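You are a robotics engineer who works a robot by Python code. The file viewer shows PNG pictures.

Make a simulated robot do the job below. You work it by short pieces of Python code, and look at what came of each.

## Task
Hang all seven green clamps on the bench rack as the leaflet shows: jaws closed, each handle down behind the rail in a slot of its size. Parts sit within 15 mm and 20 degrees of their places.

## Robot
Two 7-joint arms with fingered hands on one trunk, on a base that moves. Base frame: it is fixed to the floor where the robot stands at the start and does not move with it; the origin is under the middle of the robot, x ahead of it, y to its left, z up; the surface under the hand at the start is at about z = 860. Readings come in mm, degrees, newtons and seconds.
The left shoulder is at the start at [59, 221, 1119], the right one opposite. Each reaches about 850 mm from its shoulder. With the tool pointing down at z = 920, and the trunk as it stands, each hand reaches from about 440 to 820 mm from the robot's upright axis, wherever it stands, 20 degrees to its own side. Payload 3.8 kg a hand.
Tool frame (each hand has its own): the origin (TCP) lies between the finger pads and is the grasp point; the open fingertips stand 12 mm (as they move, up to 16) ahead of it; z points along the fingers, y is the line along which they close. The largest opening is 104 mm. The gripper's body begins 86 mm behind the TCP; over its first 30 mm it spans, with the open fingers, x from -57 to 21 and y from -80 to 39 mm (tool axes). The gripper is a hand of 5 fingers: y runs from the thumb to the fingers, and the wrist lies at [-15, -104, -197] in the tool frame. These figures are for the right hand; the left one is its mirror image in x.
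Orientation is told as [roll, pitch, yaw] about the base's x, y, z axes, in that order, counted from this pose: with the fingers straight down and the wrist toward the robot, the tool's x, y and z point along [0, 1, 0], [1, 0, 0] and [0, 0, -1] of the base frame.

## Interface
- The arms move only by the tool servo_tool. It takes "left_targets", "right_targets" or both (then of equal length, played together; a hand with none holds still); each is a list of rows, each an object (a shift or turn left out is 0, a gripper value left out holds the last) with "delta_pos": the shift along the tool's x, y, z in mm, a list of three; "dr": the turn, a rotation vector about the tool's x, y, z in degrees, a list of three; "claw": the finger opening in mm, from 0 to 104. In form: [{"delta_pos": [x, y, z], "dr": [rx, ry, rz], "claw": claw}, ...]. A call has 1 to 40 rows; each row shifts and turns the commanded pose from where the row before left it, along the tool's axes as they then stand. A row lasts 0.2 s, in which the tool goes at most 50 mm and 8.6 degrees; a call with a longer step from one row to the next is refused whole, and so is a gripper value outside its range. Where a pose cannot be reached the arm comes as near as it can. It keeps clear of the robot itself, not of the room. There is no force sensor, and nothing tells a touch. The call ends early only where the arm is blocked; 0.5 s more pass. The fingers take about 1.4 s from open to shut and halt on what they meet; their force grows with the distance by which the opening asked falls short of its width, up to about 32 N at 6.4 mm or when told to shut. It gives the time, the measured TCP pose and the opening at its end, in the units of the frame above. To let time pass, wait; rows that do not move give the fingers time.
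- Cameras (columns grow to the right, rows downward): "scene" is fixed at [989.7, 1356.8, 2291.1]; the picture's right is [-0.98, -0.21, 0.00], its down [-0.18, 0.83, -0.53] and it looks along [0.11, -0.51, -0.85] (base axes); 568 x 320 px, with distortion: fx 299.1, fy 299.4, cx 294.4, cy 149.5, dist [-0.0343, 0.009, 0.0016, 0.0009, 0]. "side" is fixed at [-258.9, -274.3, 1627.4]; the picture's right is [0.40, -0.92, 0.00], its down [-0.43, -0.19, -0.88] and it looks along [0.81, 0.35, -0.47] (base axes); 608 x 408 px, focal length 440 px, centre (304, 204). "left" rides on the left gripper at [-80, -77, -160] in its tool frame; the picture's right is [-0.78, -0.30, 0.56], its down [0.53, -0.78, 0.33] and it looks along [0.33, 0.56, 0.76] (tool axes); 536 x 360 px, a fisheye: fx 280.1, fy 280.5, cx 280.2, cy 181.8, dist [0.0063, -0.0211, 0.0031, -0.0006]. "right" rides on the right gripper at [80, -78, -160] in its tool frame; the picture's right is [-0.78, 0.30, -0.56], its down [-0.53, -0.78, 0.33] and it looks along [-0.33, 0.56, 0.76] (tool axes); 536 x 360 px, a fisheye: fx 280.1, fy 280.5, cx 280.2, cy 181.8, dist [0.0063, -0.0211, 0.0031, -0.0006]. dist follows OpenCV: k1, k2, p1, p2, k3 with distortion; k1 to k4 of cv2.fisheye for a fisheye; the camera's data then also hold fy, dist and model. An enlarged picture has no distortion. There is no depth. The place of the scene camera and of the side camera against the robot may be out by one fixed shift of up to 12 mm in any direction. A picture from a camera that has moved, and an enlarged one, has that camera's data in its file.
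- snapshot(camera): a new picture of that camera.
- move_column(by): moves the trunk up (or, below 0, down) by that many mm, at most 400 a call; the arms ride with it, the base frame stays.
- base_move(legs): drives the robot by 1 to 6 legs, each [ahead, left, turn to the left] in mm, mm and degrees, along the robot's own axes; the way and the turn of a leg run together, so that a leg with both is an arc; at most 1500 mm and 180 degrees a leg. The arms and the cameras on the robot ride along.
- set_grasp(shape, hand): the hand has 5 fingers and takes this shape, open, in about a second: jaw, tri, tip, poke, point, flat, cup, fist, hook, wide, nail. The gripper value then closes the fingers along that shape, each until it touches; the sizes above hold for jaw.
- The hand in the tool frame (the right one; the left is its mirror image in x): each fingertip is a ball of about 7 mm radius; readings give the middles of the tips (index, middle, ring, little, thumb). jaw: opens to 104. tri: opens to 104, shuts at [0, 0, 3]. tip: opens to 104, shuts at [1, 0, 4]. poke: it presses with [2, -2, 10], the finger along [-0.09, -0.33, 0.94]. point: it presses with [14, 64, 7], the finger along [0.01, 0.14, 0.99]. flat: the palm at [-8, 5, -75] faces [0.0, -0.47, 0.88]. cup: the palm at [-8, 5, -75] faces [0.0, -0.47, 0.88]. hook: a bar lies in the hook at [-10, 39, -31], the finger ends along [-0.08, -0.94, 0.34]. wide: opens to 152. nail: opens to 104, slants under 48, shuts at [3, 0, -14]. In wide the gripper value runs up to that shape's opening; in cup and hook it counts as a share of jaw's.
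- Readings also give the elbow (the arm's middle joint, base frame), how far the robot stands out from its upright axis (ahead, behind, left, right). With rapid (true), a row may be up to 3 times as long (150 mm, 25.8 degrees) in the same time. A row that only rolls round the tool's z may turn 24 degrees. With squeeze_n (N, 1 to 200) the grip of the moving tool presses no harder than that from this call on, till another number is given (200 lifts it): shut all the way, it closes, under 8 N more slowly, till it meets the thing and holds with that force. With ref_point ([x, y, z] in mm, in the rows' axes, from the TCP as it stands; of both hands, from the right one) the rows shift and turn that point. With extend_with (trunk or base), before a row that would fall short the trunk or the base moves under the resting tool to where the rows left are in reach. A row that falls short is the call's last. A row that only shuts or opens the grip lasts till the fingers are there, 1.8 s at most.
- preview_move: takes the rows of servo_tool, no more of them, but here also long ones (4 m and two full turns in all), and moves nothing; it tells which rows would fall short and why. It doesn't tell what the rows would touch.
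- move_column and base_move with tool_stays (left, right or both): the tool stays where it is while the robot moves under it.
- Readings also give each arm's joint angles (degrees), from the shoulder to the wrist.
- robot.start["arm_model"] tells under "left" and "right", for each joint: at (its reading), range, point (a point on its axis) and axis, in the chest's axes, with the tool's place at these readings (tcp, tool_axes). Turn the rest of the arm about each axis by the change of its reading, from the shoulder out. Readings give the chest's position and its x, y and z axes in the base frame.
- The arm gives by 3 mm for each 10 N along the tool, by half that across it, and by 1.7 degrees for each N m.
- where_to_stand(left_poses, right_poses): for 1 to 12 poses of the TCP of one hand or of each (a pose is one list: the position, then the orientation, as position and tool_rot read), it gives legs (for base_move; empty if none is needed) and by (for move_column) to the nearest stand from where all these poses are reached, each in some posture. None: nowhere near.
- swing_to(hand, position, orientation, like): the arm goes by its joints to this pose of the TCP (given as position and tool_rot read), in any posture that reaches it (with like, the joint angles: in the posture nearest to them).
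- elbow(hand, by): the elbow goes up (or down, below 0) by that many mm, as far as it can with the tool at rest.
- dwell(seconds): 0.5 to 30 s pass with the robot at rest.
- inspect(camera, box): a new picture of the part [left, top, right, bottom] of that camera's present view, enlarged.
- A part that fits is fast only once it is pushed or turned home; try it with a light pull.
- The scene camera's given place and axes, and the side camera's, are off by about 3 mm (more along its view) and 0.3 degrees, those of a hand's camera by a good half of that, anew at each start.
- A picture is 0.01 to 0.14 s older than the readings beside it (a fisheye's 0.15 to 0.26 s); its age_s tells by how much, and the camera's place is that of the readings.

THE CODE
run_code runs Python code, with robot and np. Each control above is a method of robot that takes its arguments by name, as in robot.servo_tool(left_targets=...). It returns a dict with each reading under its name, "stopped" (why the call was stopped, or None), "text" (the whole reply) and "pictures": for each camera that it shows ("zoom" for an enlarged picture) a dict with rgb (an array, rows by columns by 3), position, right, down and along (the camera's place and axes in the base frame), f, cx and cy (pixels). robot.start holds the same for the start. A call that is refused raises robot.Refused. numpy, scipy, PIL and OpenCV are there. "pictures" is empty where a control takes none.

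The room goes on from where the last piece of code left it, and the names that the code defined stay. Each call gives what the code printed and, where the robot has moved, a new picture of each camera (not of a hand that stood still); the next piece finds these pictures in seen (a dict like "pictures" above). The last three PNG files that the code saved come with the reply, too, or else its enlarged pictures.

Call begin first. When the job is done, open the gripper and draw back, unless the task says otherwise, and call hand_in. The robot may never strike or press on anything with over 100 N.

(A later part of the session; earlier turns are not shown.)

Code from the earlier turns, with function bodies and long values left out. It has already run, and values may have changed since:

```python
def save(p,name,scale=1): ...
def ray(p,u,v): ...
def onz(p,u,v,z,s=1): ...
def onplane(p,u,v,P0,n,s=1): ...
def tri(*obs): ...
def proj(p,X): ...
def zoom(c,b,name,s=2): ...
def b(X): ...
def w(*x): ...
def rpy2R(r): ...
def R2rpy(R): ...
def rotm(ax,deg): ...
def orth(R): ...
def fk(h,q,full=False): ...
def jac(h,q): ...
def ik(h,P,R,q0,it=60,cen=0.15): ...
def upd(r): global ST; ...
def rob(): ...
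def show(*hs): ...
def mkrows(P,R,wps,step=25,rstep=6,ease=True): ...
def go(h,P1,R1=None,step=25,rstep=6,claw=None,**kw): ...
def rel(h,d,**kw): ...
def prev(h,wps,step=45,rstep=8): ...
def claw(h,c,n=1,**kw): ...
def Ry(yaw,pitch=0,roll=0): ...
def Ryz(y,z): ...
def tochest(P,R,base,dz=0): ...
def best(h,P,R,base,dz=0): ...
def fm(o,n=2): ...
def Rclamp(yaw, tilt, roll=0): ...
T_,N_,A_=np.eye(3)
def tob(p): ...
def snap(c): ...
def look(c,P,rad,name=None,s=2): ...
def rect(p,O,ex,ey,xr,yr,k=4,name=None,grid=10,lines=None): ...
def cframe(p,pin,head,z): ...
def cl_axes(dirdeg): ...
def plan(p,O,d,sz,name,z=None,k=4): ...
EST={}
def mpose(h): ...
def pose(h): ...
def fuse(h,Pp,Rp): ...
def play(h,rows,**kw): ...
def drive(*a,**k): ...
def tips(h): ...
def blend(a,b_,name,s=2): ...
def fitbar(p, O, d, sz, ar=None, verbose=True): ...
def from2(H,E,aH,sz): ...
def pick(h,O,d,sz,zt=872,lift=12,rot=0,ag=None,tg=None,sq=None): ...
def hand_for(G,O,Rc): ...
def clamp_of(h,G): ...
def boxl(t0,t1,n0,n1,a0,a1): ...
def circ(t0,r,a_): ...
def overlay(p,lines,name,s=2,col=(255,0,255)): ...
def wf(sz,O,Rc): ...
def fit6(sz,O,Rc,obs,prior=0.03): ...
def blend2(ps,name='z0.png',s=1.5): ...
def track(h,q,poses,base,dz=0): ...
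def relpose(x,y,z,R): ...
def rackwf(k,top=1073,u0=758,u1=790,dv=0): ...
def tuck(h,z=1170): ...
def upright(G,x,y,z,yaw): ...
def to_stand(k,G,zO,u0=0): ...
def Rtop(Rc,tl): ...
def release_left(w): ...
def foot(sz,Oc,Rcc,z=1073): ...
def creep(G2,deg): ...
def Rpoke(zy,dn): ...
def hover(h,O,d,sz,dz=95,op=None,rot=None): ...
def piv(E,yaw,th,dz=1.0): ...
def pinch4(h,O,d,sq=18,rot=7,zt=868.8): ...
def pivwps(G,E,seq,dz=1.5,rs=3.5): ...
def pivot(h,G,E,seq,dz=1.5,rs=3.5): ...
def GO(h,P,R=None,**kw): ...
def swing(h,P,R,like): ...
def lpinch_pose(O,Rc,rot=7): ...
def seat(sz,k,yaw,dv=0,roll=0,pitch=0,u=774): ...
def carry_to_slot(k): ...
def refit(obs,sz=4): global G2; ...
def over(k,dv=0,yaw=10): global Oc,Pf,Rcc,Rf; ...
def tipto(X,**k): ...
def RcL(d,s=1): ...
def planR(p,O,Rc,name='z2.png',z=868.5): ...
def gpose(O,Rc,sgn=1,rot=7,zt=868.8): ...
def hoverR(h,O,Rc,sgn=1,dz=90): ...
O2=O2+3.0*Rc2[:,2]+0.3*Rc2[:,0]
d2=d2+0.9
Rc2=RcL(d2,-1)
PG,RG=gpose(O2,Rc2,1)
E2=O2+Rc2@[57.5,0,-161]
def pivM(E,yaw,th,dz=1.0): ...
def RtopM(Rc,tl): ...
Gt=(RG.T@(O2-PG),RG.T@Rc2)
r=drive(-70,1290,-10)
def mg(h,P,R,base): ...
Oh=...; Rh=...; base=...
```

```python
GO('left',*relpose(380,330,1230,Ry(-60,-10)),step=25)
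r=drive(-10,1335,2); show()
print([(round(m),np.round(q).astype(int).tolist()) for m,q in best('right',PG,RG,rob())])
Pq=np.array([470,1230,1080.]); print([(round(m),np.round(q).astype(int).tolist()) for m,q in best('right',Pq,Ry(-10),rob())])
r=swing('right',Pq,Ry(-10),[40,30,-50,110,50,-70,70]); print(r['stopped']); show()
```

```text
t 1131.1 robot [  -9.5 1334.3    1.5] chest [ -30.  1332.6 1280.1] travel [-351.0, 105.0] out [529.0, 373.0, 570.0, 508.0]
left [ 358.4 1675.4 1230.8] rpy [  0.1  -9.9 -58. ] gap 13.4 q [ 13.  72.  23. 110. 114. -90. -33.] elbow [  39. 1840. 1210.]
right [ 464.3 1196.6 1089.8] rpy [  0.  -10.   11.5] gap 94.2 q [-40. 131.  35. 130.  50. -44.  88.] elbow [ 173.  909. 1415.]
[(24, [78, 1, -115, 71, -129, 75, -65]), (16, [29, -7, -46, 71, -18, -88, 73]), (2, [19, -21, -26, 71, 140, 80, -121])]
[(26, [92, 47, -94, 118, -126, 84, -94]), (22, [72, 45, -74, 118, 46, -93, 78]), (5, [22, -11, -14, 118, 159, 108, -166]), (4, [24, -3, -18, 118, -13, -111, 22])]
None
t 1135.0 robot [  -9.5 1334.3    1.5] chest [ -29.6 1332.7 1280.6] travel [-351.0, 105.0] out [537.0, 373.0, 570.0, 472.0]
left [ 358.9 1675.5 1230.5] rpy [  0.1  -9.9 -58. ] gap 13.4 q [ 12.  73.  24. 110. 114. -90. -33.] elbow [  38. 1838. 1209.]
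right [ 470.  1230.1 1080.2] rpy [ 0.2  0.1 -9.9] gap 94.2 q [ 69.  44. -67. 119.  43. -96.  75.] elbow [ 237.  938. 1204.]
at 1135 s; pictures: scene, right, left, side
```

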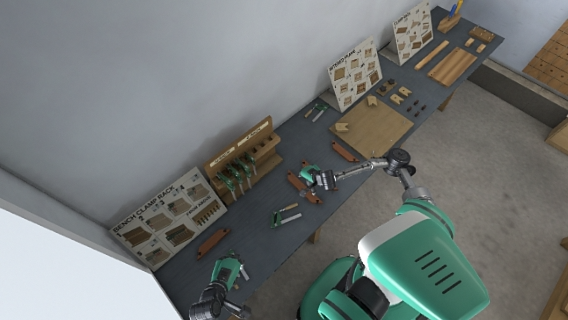

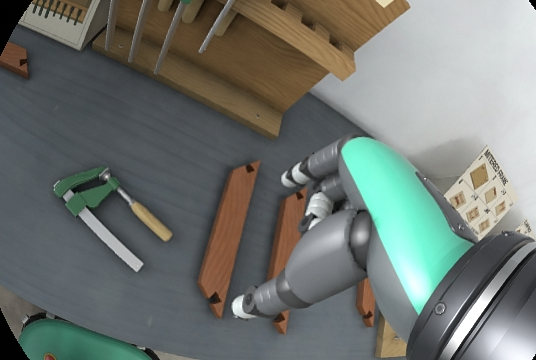

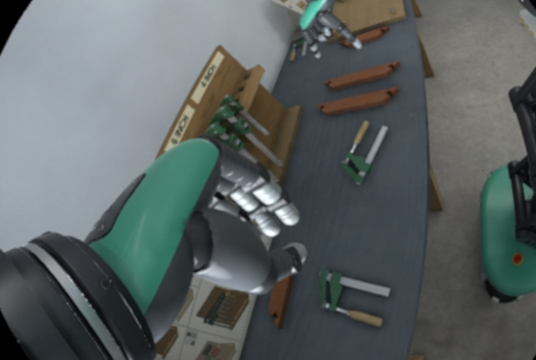

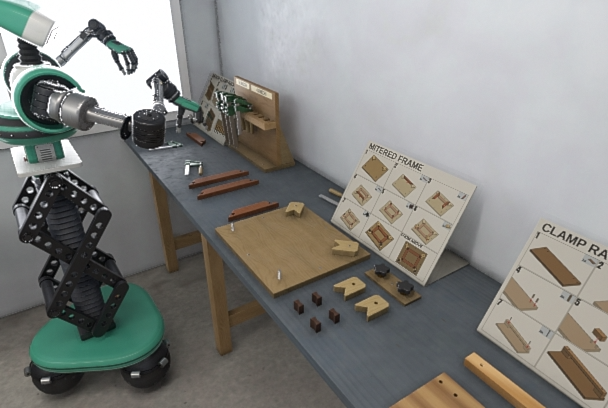

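```python
def pivwpsM(G,seq,dz=1.5,rs=3.5,ds=10):
    # seq: (Eu,Ev,yaw,theta)
    wps=[]; seq=[np.array(s,float) for s in seq]
    for s0,s1 in zip(seq[:-1],seq[1:]):
        n=int(np.ceil(max(np.hypot(*(s1-s0)[2:])/rs,np.hypot(*(s1-s0)[:2])/ds)))
        for s in np.linspace(0,1,n+1)[1:]:
            x=s0+(s1-s0)*s; wps.append(hand_for(G,*pivM(x[:2],x[2],x[3],dz)))
    return wps
P,R=pose('right'); y0=d2-90
seq=[(E2[0],E2[1],y0,0),(520,1272,5,12),(555,1275,18,55)]
rows=mkrows(P,R,[(PG+[0,0,90],RG),(PG,RG)]+pivwpsM(Gt,seq,rs=6,ds=20),40,8,ease=False); print(len(rows)); print(robot.preview_move(right_targets=rows)['text'][:300])
GO('right',PG+[0,0,90],RG,step=25,claw=90); upd(robot.dwell(seconds=0.5))
p=look('right',O2-75*Rc2[:,2]+25*Rc2[:,0],110); planR(p,O2,Rc2); show()
```

```text
21
every row is in reach
right fingertips at the last pose, as now bent (base frame): [[1196.0, 811.0, 948.0], [1130.0, 784.0, 976.0], [1121.0, 771.0, 968.0], [1115.0, 760.0, 963.0], [1096.0, 845.0, 959.0]]
t 1138.0 robot [  -9.5 1334.3    1.5] chest [ -27.9 1332.3 1279.8] travel [-351.0, 105.0] out [573.0, 373.0, 571.0, 332.0]
left [ 358.4 1675.9 1230.8] rpy [  0.1  -9.9 -58. ] gap 13.4 q [ 12.  73.  23. 110. 114. -90. -33.] elbow [  38. 1838. 1209.]
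right [ 507.2 1380.7  958.7] rpy [ -0.  -0. -27.] gap 92.5 q [ 66.   8. -79.  82.  26. -98.  96.] elbow [ 281. 1107. 1156.]
at 1138 s; pictures: scene, right, side, z2.png
```

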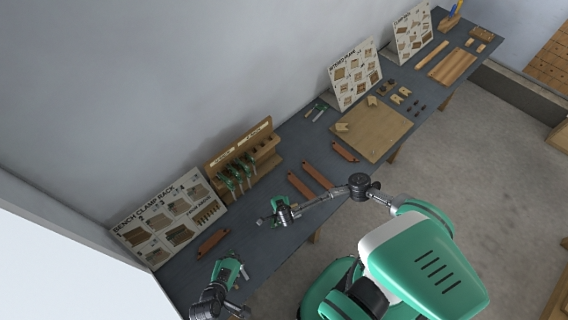

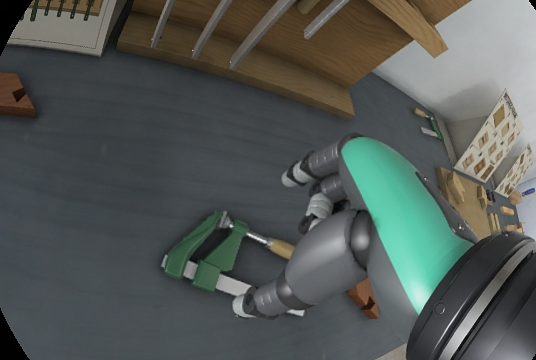

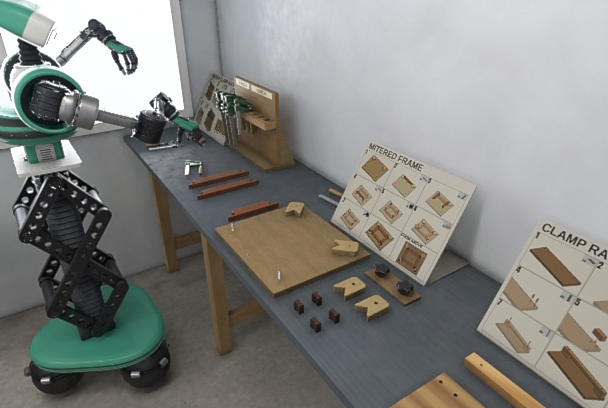

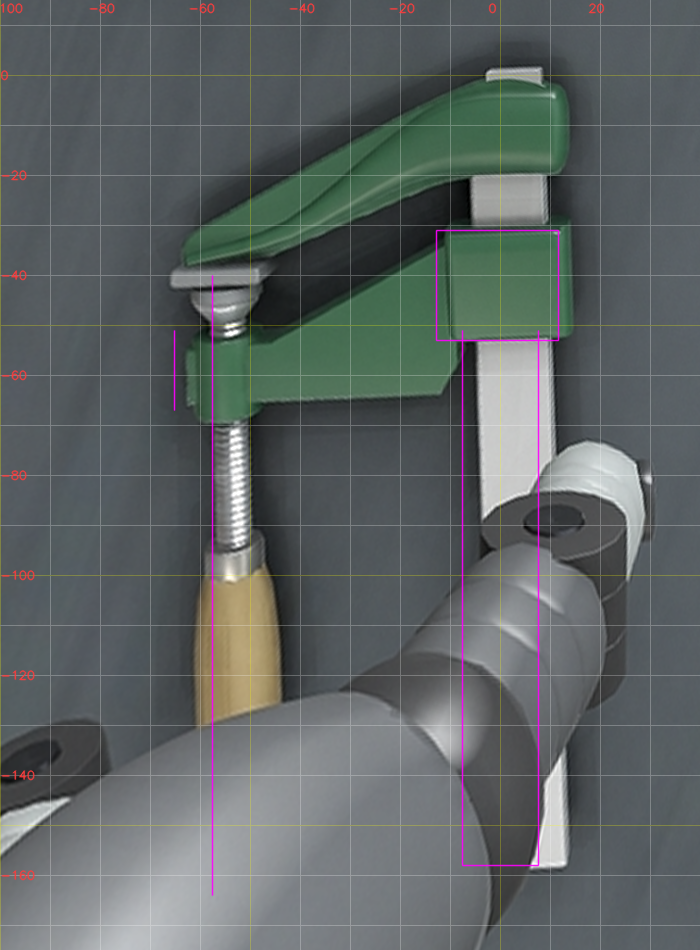

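```python
O2=O2-1.2*Rc2[:,0]; d2=d2-1.7; Rc2=RcL(d2,-1); PG,RG=gpose(O2,Rc2,1); E2=O2+Rc2@[57.5,0,-161]; planR(p,O2,Rc2)
def pinchR(h,O,Rc,sgn=1,zt=869.0,sq=18):
    PG,RG=gpose(O,Rc,sgn,zt=zt)
    GO(h,PG+[0,0,25],RG,step=15); GO(h,PG+[0,0,16],RG,step=6); GO(h,PG,RG,step=3); print(mpose(h)[0]-PG,tips(h))
    claw(h,78,n=1,squeeze_n=sq); claw(h,50,n=4); print(tips(h))
    P,R=pose(h); return (R.T@(O-P),R.T@Rc)
G=pinchR('right',O2,Rc2)
Oc,Rcc=clamp_of('right',G); pr=look('right',Oc+Rcc@[25,0,-55],75); overlay(pr,wf(4,Oc,Rcc),'z1.png')
```

```text
[-0.   0.4  2.6] gap 90.7 idx [0.0, 45.1, 5.8] mid [-9.5, -4.5, -49.6] th [0.6, -44.6, 4.8]
gap 93.1 idx [-0.2, 42.7, 5.3] mid [-9.2, -2.9, -57.7] th [-0.3, -46.3, 4.0]
at 1145 s; pictures: scene, right, side, z2.png, z1.png
```

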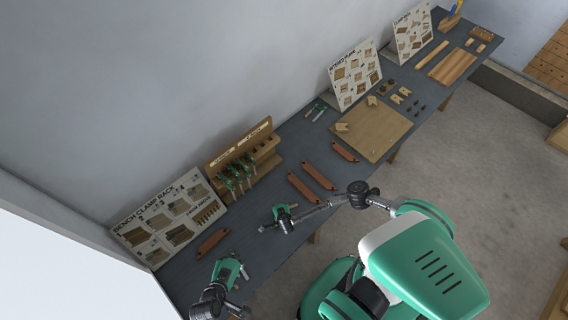

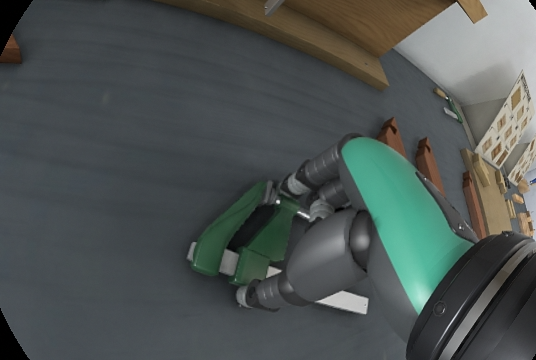

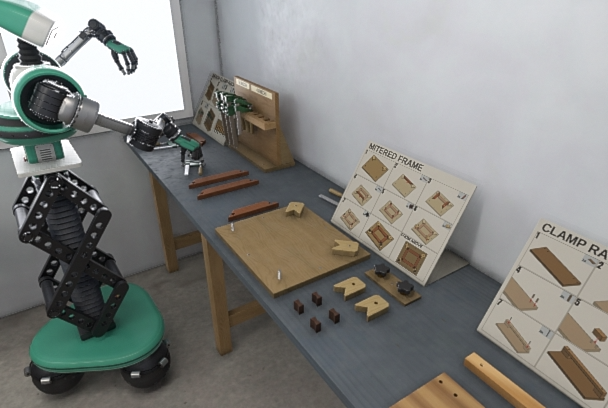

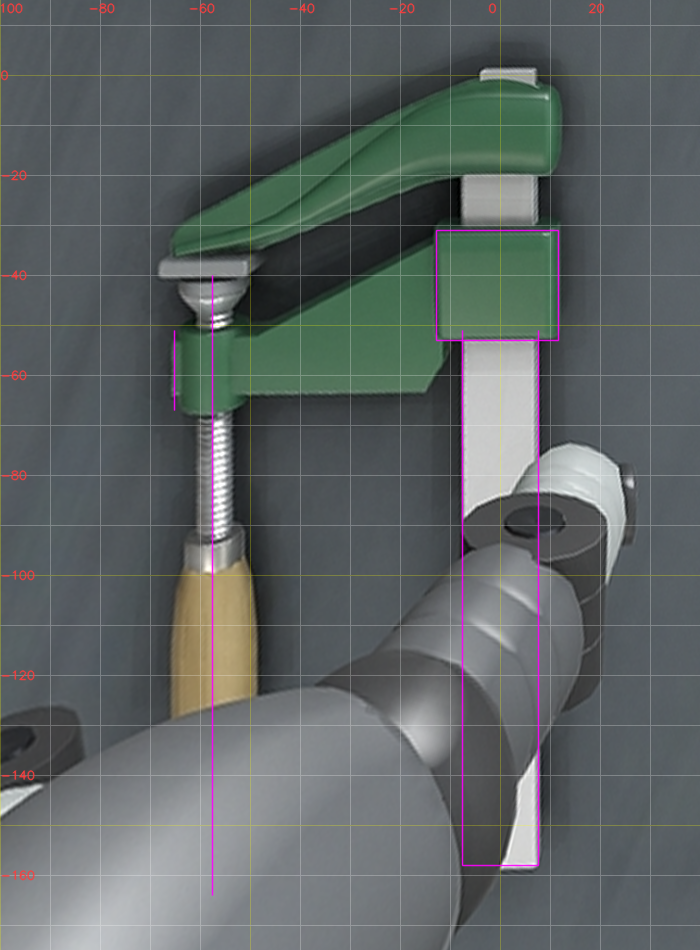

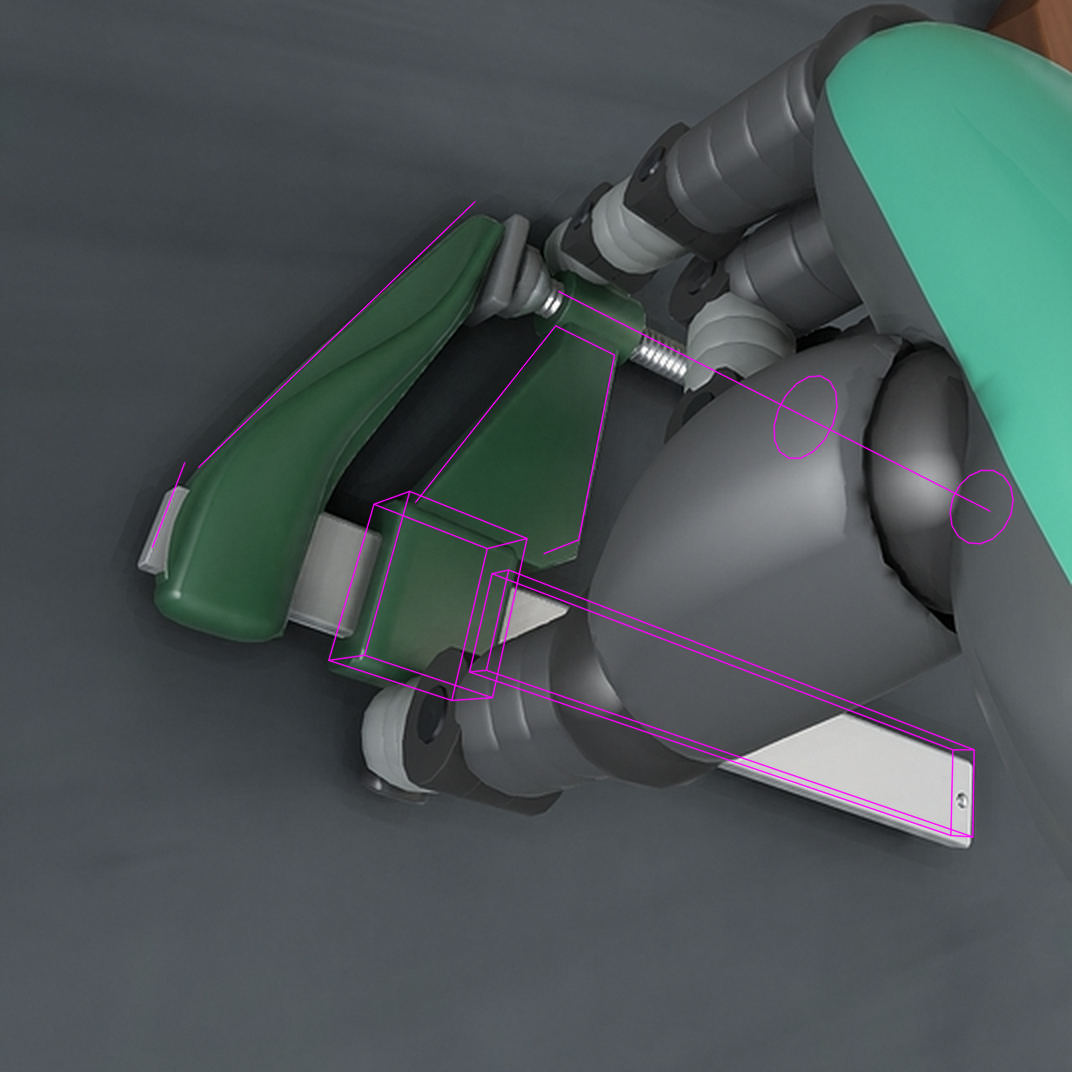

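```python
r=upd(robot.dwell(seconds=0.5)); print(r['text'][:1500]); print(mpose('right')[0]-PG)
pl=look('left',PG+[0,0,20],80); overlay(pl,wf(4,Oc,Rcc),'z0.png')
```

```text
t: 1145.0
left_position: [1217.2, 1208.8, 1230.6]
left_tool_rot: [0.1, -9.9, -91.1]
left_finger_gap: 13.4
left_shape: jaw
left_fingertips: [[-6.6, 14.8, 4.1], [11.1, 13.7, 3.4], [27.3, 14.0, 0.1], [43.5, 16.5, -12.0], [-0.2, -15.1, 3.1]]
left_joint angles: [12.2, 72.7, 23.4, 110.4, 113.7, -89.5, -33.0]
left_elbow: [1035.3, 1519.2, 1208.6]
right_position: [1178.9, 882.4, 873.2]
right_tool_rot: [0.3, -0.5, -61.6]
right_finger_gap: 93.1
right_shape: tip
right_fingertips: [[-0.2, 42.7, 5.3], [-9.2, -2.9, -57.7], [-25.2, -4.5, -66.1], [-36.6, -6.2, -70.1], [-0.3, -46.3, 4.0]]
right_joint angles: [59.4, 4.6, -84.1, 71.7, 21.2, -88.7, 100.4]
right_elbow: [838.4, 797.6, 1124.0]
trunk travel left (down, up): [-351.0, 105.0]
robot x, y, heading: [720.7, 1122.9, -31.6]
stands out: [562.0, 373.0, 570.0, 332.0]
chest position: [702.7, 1133.7, 1281.1]
chest axes: [[0.8519, -0.5229, -0.0304], [0.5231, 0.8523, -0.0001], [0.0259, -0.0158, 0.9995]]
[1.8 1.4 4.4]
at 1145 s; pictures: scene, side, z0.png
```

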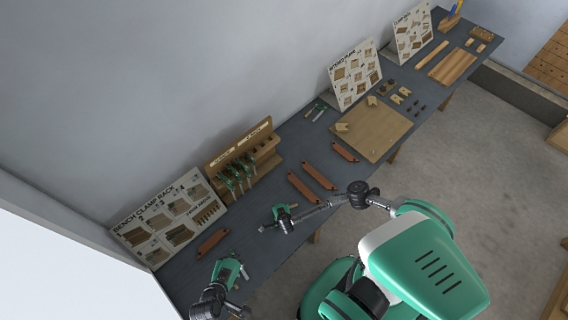

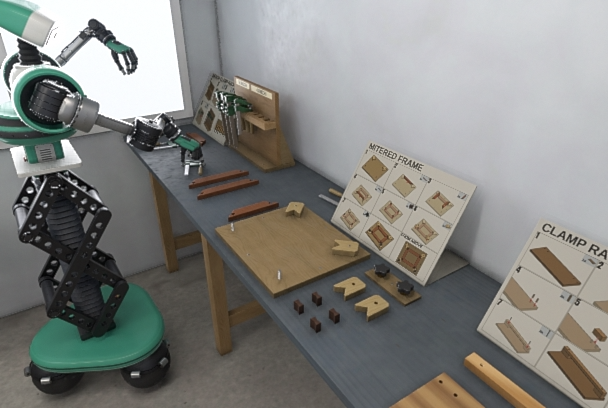

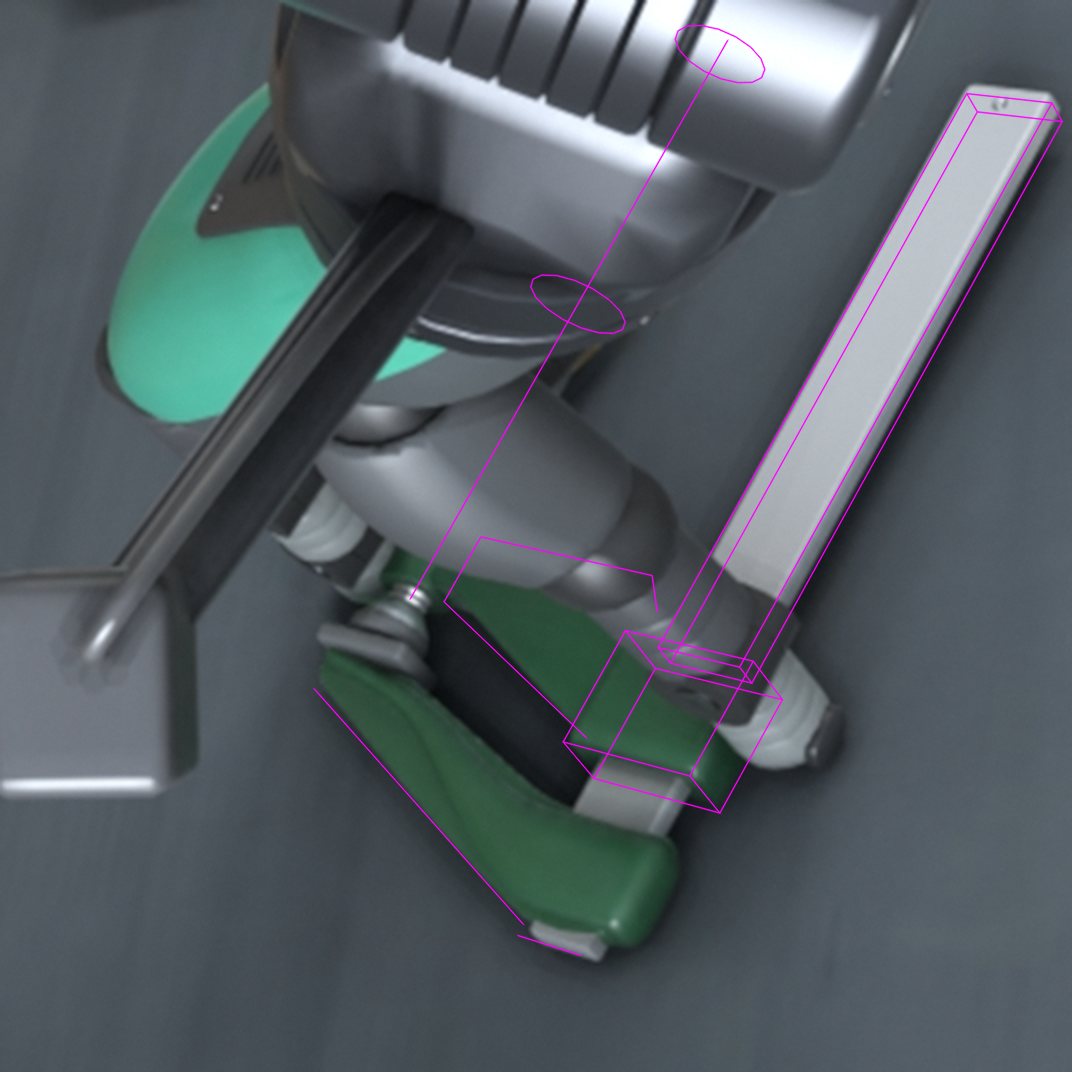

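```python
GO('right',PG+[0,0,3],RG,step=2); claw('right',84,n=2); claw('right',90,n=2); GO('right',PG+[0,0,25],RG,step=5); upd(robot.dwell(seconds=0.5)); print(tips('right'),mpose('right')[0]-PG)
claw('right',100,n=2); claw('right',89,n=3); print(tips('right'))
p=look('right',O2-55*Rc2[:,2]+25*Rc2[:,0],90); planR(p,O2,Rc2)
for dz in (8,5,3.5):
    GO('right',PG+[0,0,dz],RG,step=3); upd(robot.dwell(seconds=0.5)); print(dz,tips('right'),mpose('right')[0]-PG)
```

```text
gap 94.2 idx [0.0, 50.8, 4.9] mid [-9.2, -3.8, -46.6] th [0.1, -53.2, 3.7] [ 0.2 -1.7 21.4]
gap 55.0 idx [0.1, 35.4, 4.6] mid [-8.1, -4.6, -47.8] th [-0.2, -36.1, 3.0]
8 gap 92.3 idx [0.6, 51.9, 4.3] mid [-9.0, -3.5, -47.3] th [0.3, -53.5, 3.0] [-1.9 -0.4  6.2]
5 gap 92.3 idx [0.6, 51.9, 4.3] mid [-9.0, -3.5, -47.3] th [0.3, -53.5, 3.0] [-1.3 -0.7  3.3]
3.5 gap 92.3 idx [0.6, 51.9, 4.3] mid [-9.0, -3.5, -47.3] th [0.3, -53.5, 3.0] [-0.   0.4  4. ]
at 1162 s; pictures: scene, side, z2.png
```

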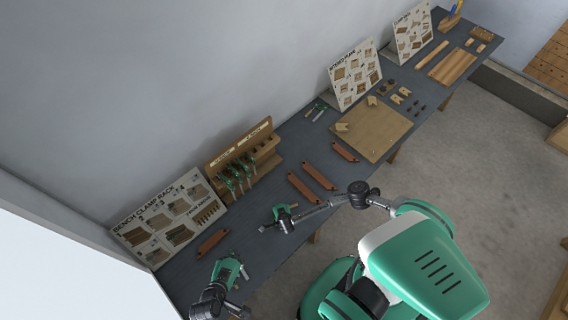

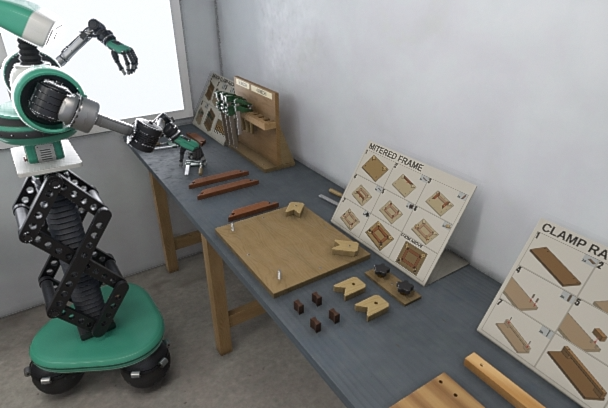

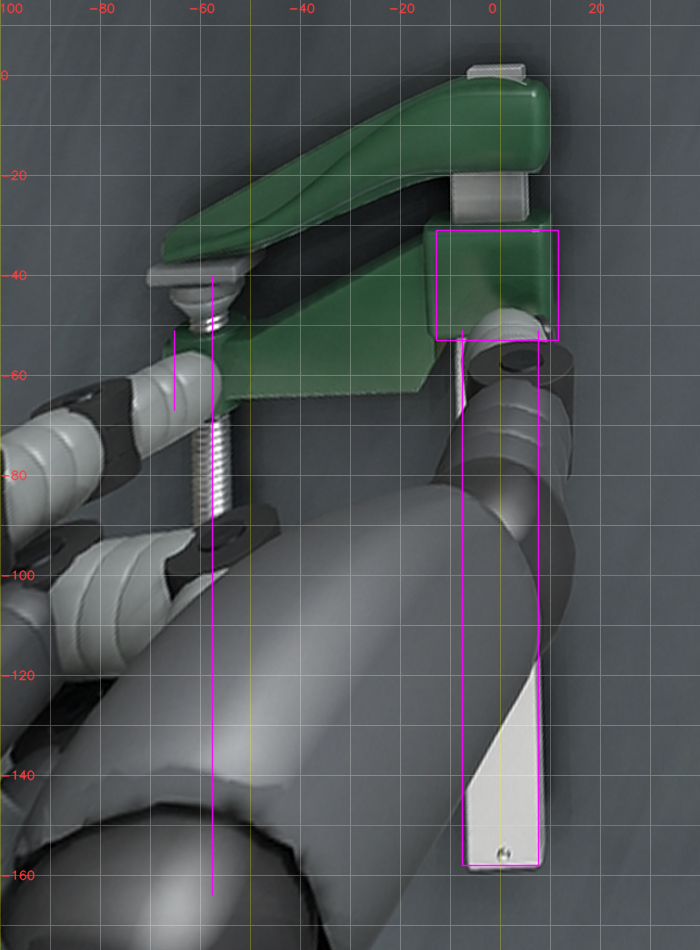

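```python
upd(robot.dwell(seconds=0.5)); print(tips('right'),mpose('right')[0]-PG,pose('right')[0]-PG)
p=look('right',O2-55*Rc2[:,2]+25*Rc2[:,0],90); planR(p,O2,Rc2); overlay(p,wf(4,O2,Rc2),'z1.png')
pl=look('left',PG+[0,0,20],80); overlay(pl,wf(4,O2,Rc2),'z0.png')
```

```text
gap 92.3 idx [0.6, 51.9, 4.3] mid [-9.0, -3.5, -47.3] th [0.3, -53.5, 3.0] [-0.   0.4  4. ] [-0.3 -0.2  3.3]
at 1162 s; pictures: scene, side, z2.png, z1.png, z0.png
```

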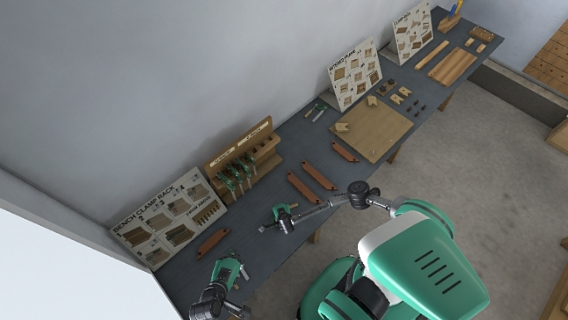

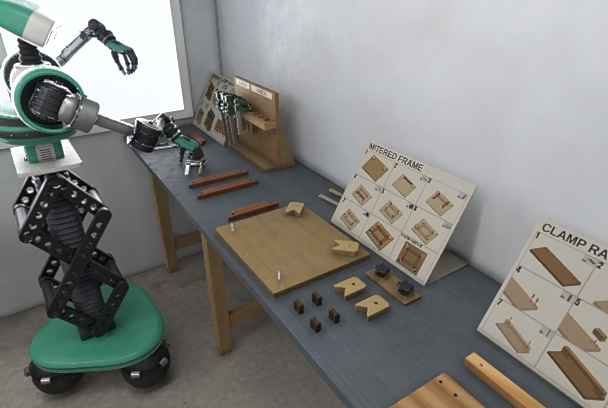

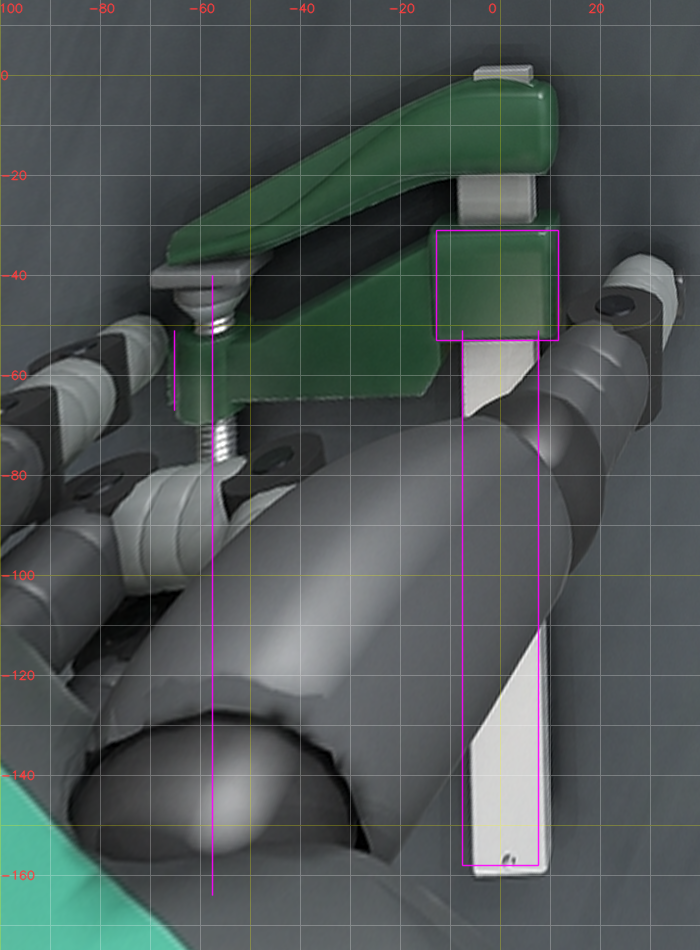

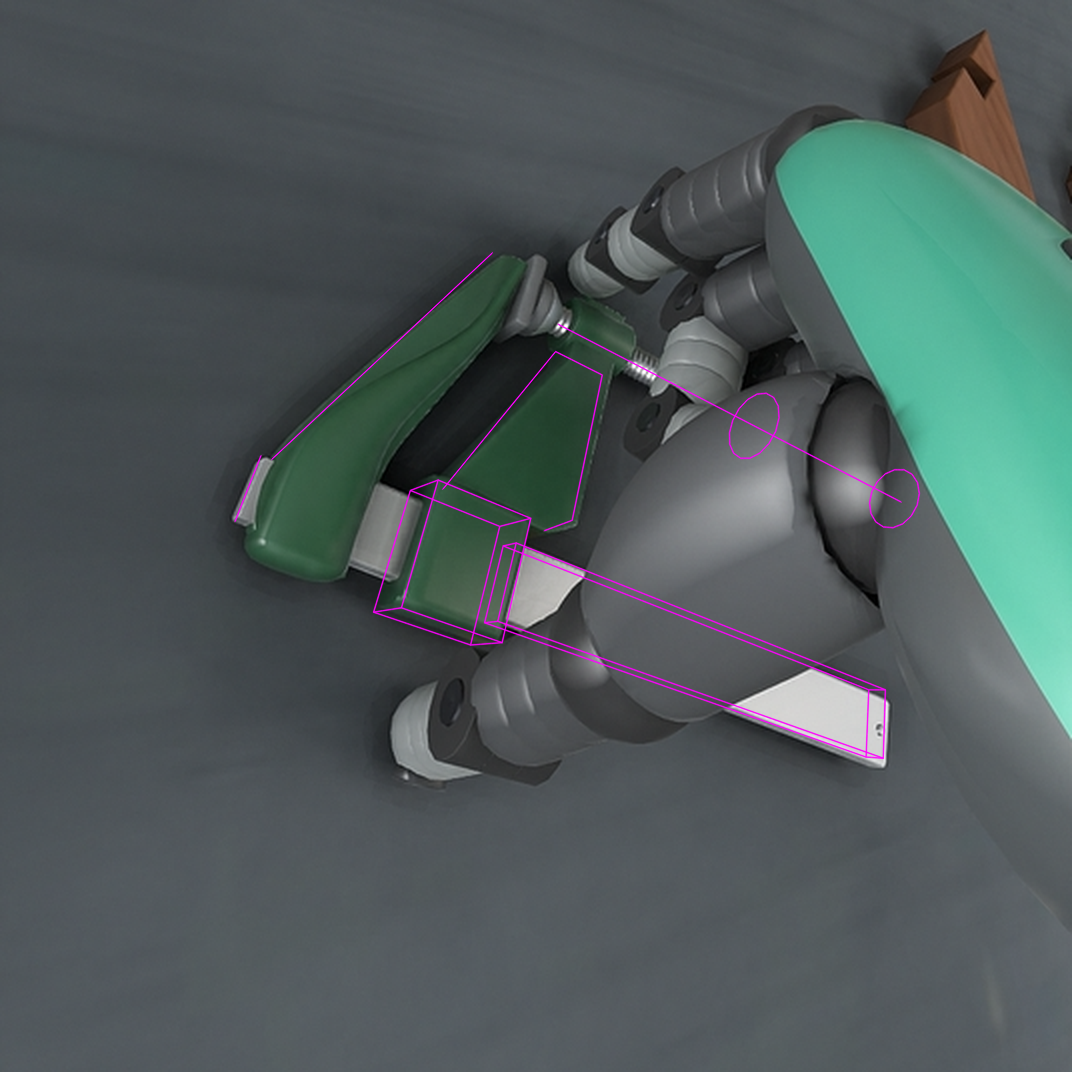

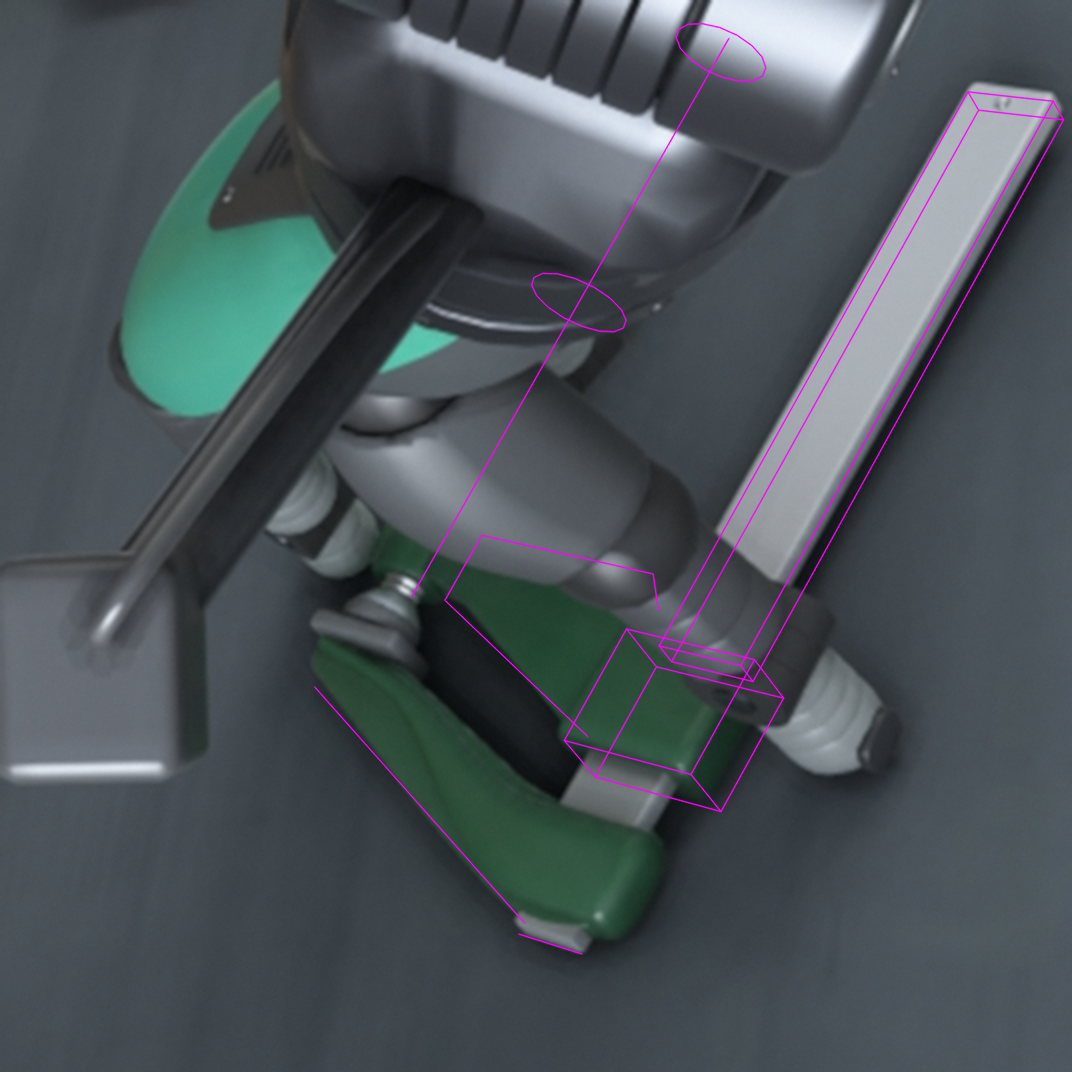

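```python
O2=O2+0.9*Rc2[:,0]-0.5*Rc2[:,2]; d2=d2-1.2; Rc2=RcL(d2,-1); E2=O2+Rc2@[57.5,0,-161]
PG,RG=gpose(O2,Rc2,1,zt=870.6)
GO('right',PG,RG,step=2); upd(robot.dwell(seconds=0.5)); print(tips('right'),mpose('right')[0]-PG)
claw('right',50,n=5,squeeze_n=18); upd(robot.dwell(seconds=0.5)); print(tips('right'),mpose('right')[0]-PG)
P,R=pose('right'); G=(R.T@(O2-P),R.T@Rc2)
p=look('right',O2-55*Rc2[:,2]+25*Rc2[:,0],80); overlay(p,wf(4,O2,Rc2),'z1.png')
pl=look('left',PG+[0,0,20],80); overlay(pl,wf(4,O2,Rc2),'z0.png')
```

```text
gap 90.2 idx [-0.4, 43.8, 6.3] mid [-8.7, -3.7, -51.7] th [0.2, -45.5, 4.7] [0.1 0.9 3.2]
gap 83.5 idx [-0.5, 42.6, 5.4] mid [-8.4, -2.5, -58.9] th [0.7, -44.4, 4.4] [-0.   0.9  3.1]
at 1165 s; pictures: scene, right, side, z1.png, z0.png
```

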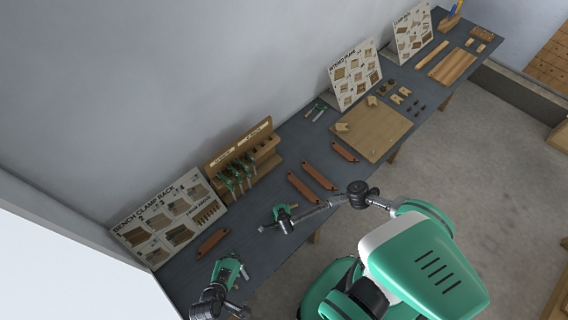

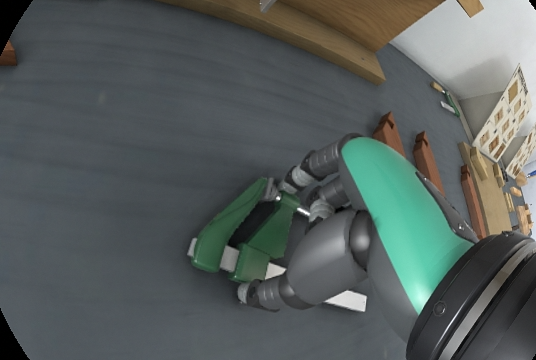

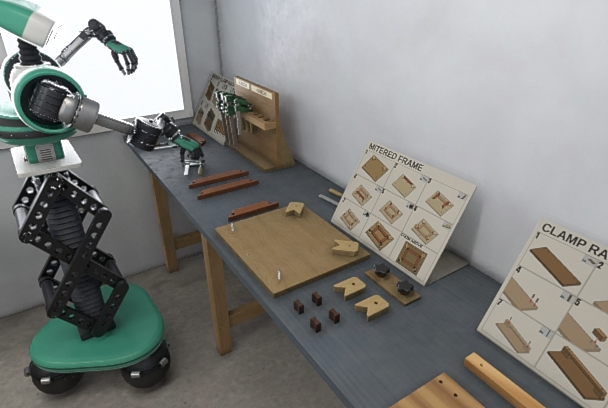

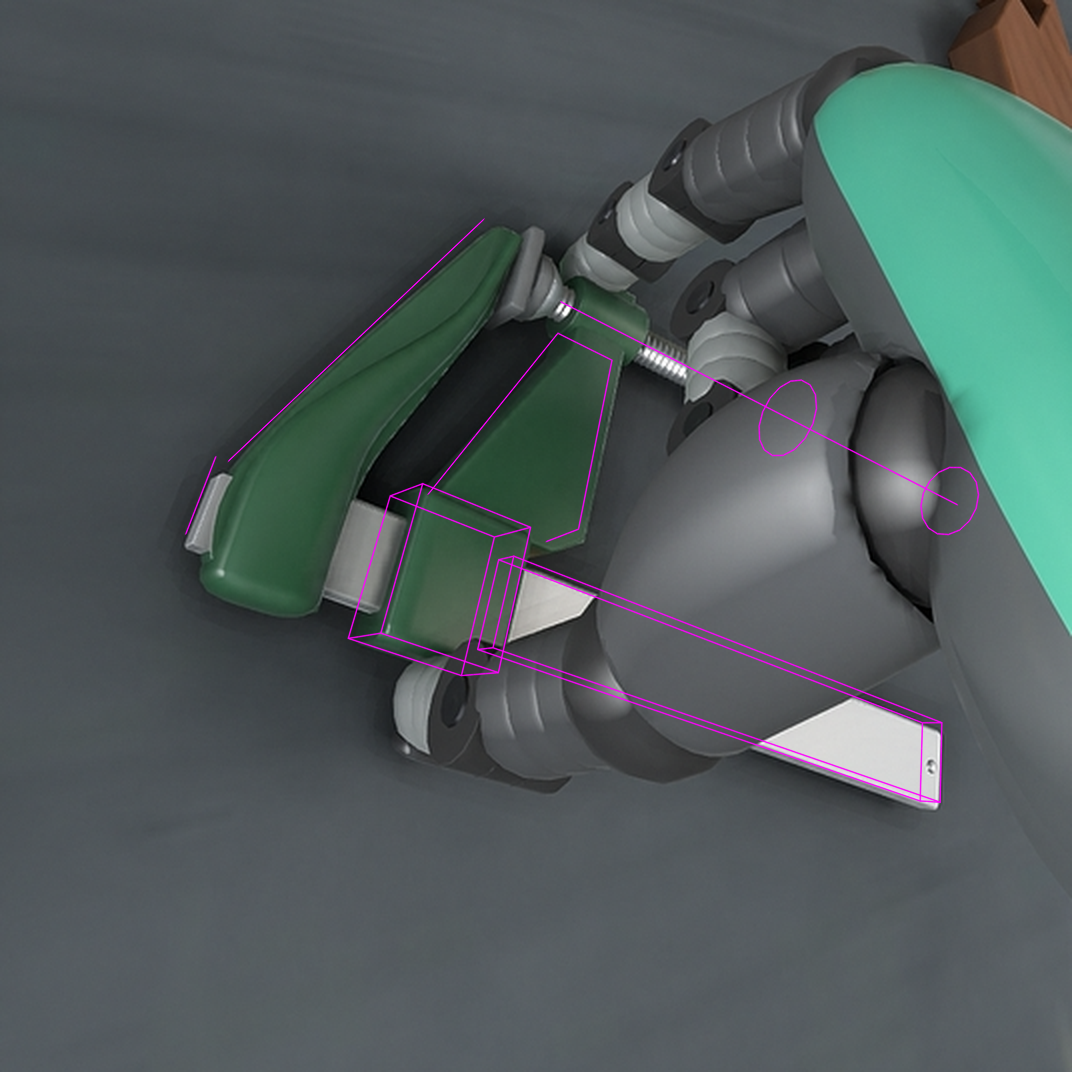

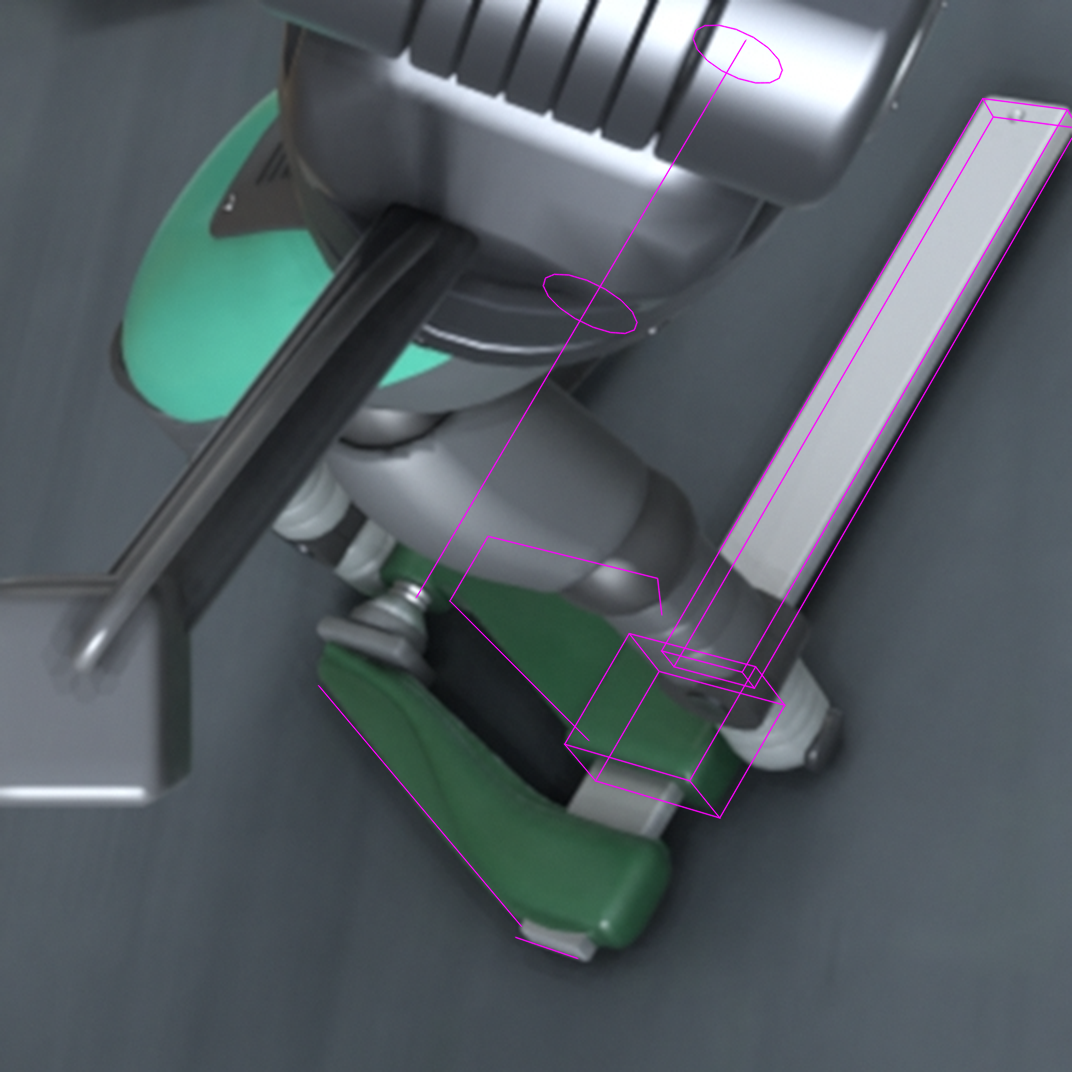

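```python
P,R=mpose('right'); EST.clear(); G=(R.T@(O2-0.8*Rc2[:,0]-1.0*Rc2[:,2]-P),R.T@Rc2)
claw('right',40,n=3); print(tips('right'))
y0=d2-90
rows=mkrows(*pose('right'),pivwpsM(G,[(E2[0],E2[1],y0,0),(E2[0],E2[1],y0,6)],rs=1.5,dz=1.0),50,8,ease=False); play('right',rows); upd(robot.dwell(seconds=0.5)); print(tips('right'))
Oc,Rcc=clamp_of('right',G)
p=look('right',Oc+Rcc@[25,0,-55],80); overlay(p,wf(4,Oc,Rcc),'z1.png')
pl=look('left',Oc+Rcc@[25,0,-70],100); overlay(pl,wf(4,Oc,Rcc),'z0.png')
```

```text
gap 83.5 idx [-0.5, 42.6, 5.4] mid [-8.4, -2.5, -58.9] th [0.7, -44.4, 4.4]
gap 83.4 idx [0.0, 43.2, 5.0] mid [-8.4, -2.5, -58.9] th [0.1, -42.5, 4.5]
at 1168 s; pictures: scene, right, side, z1.png, z0.png
```

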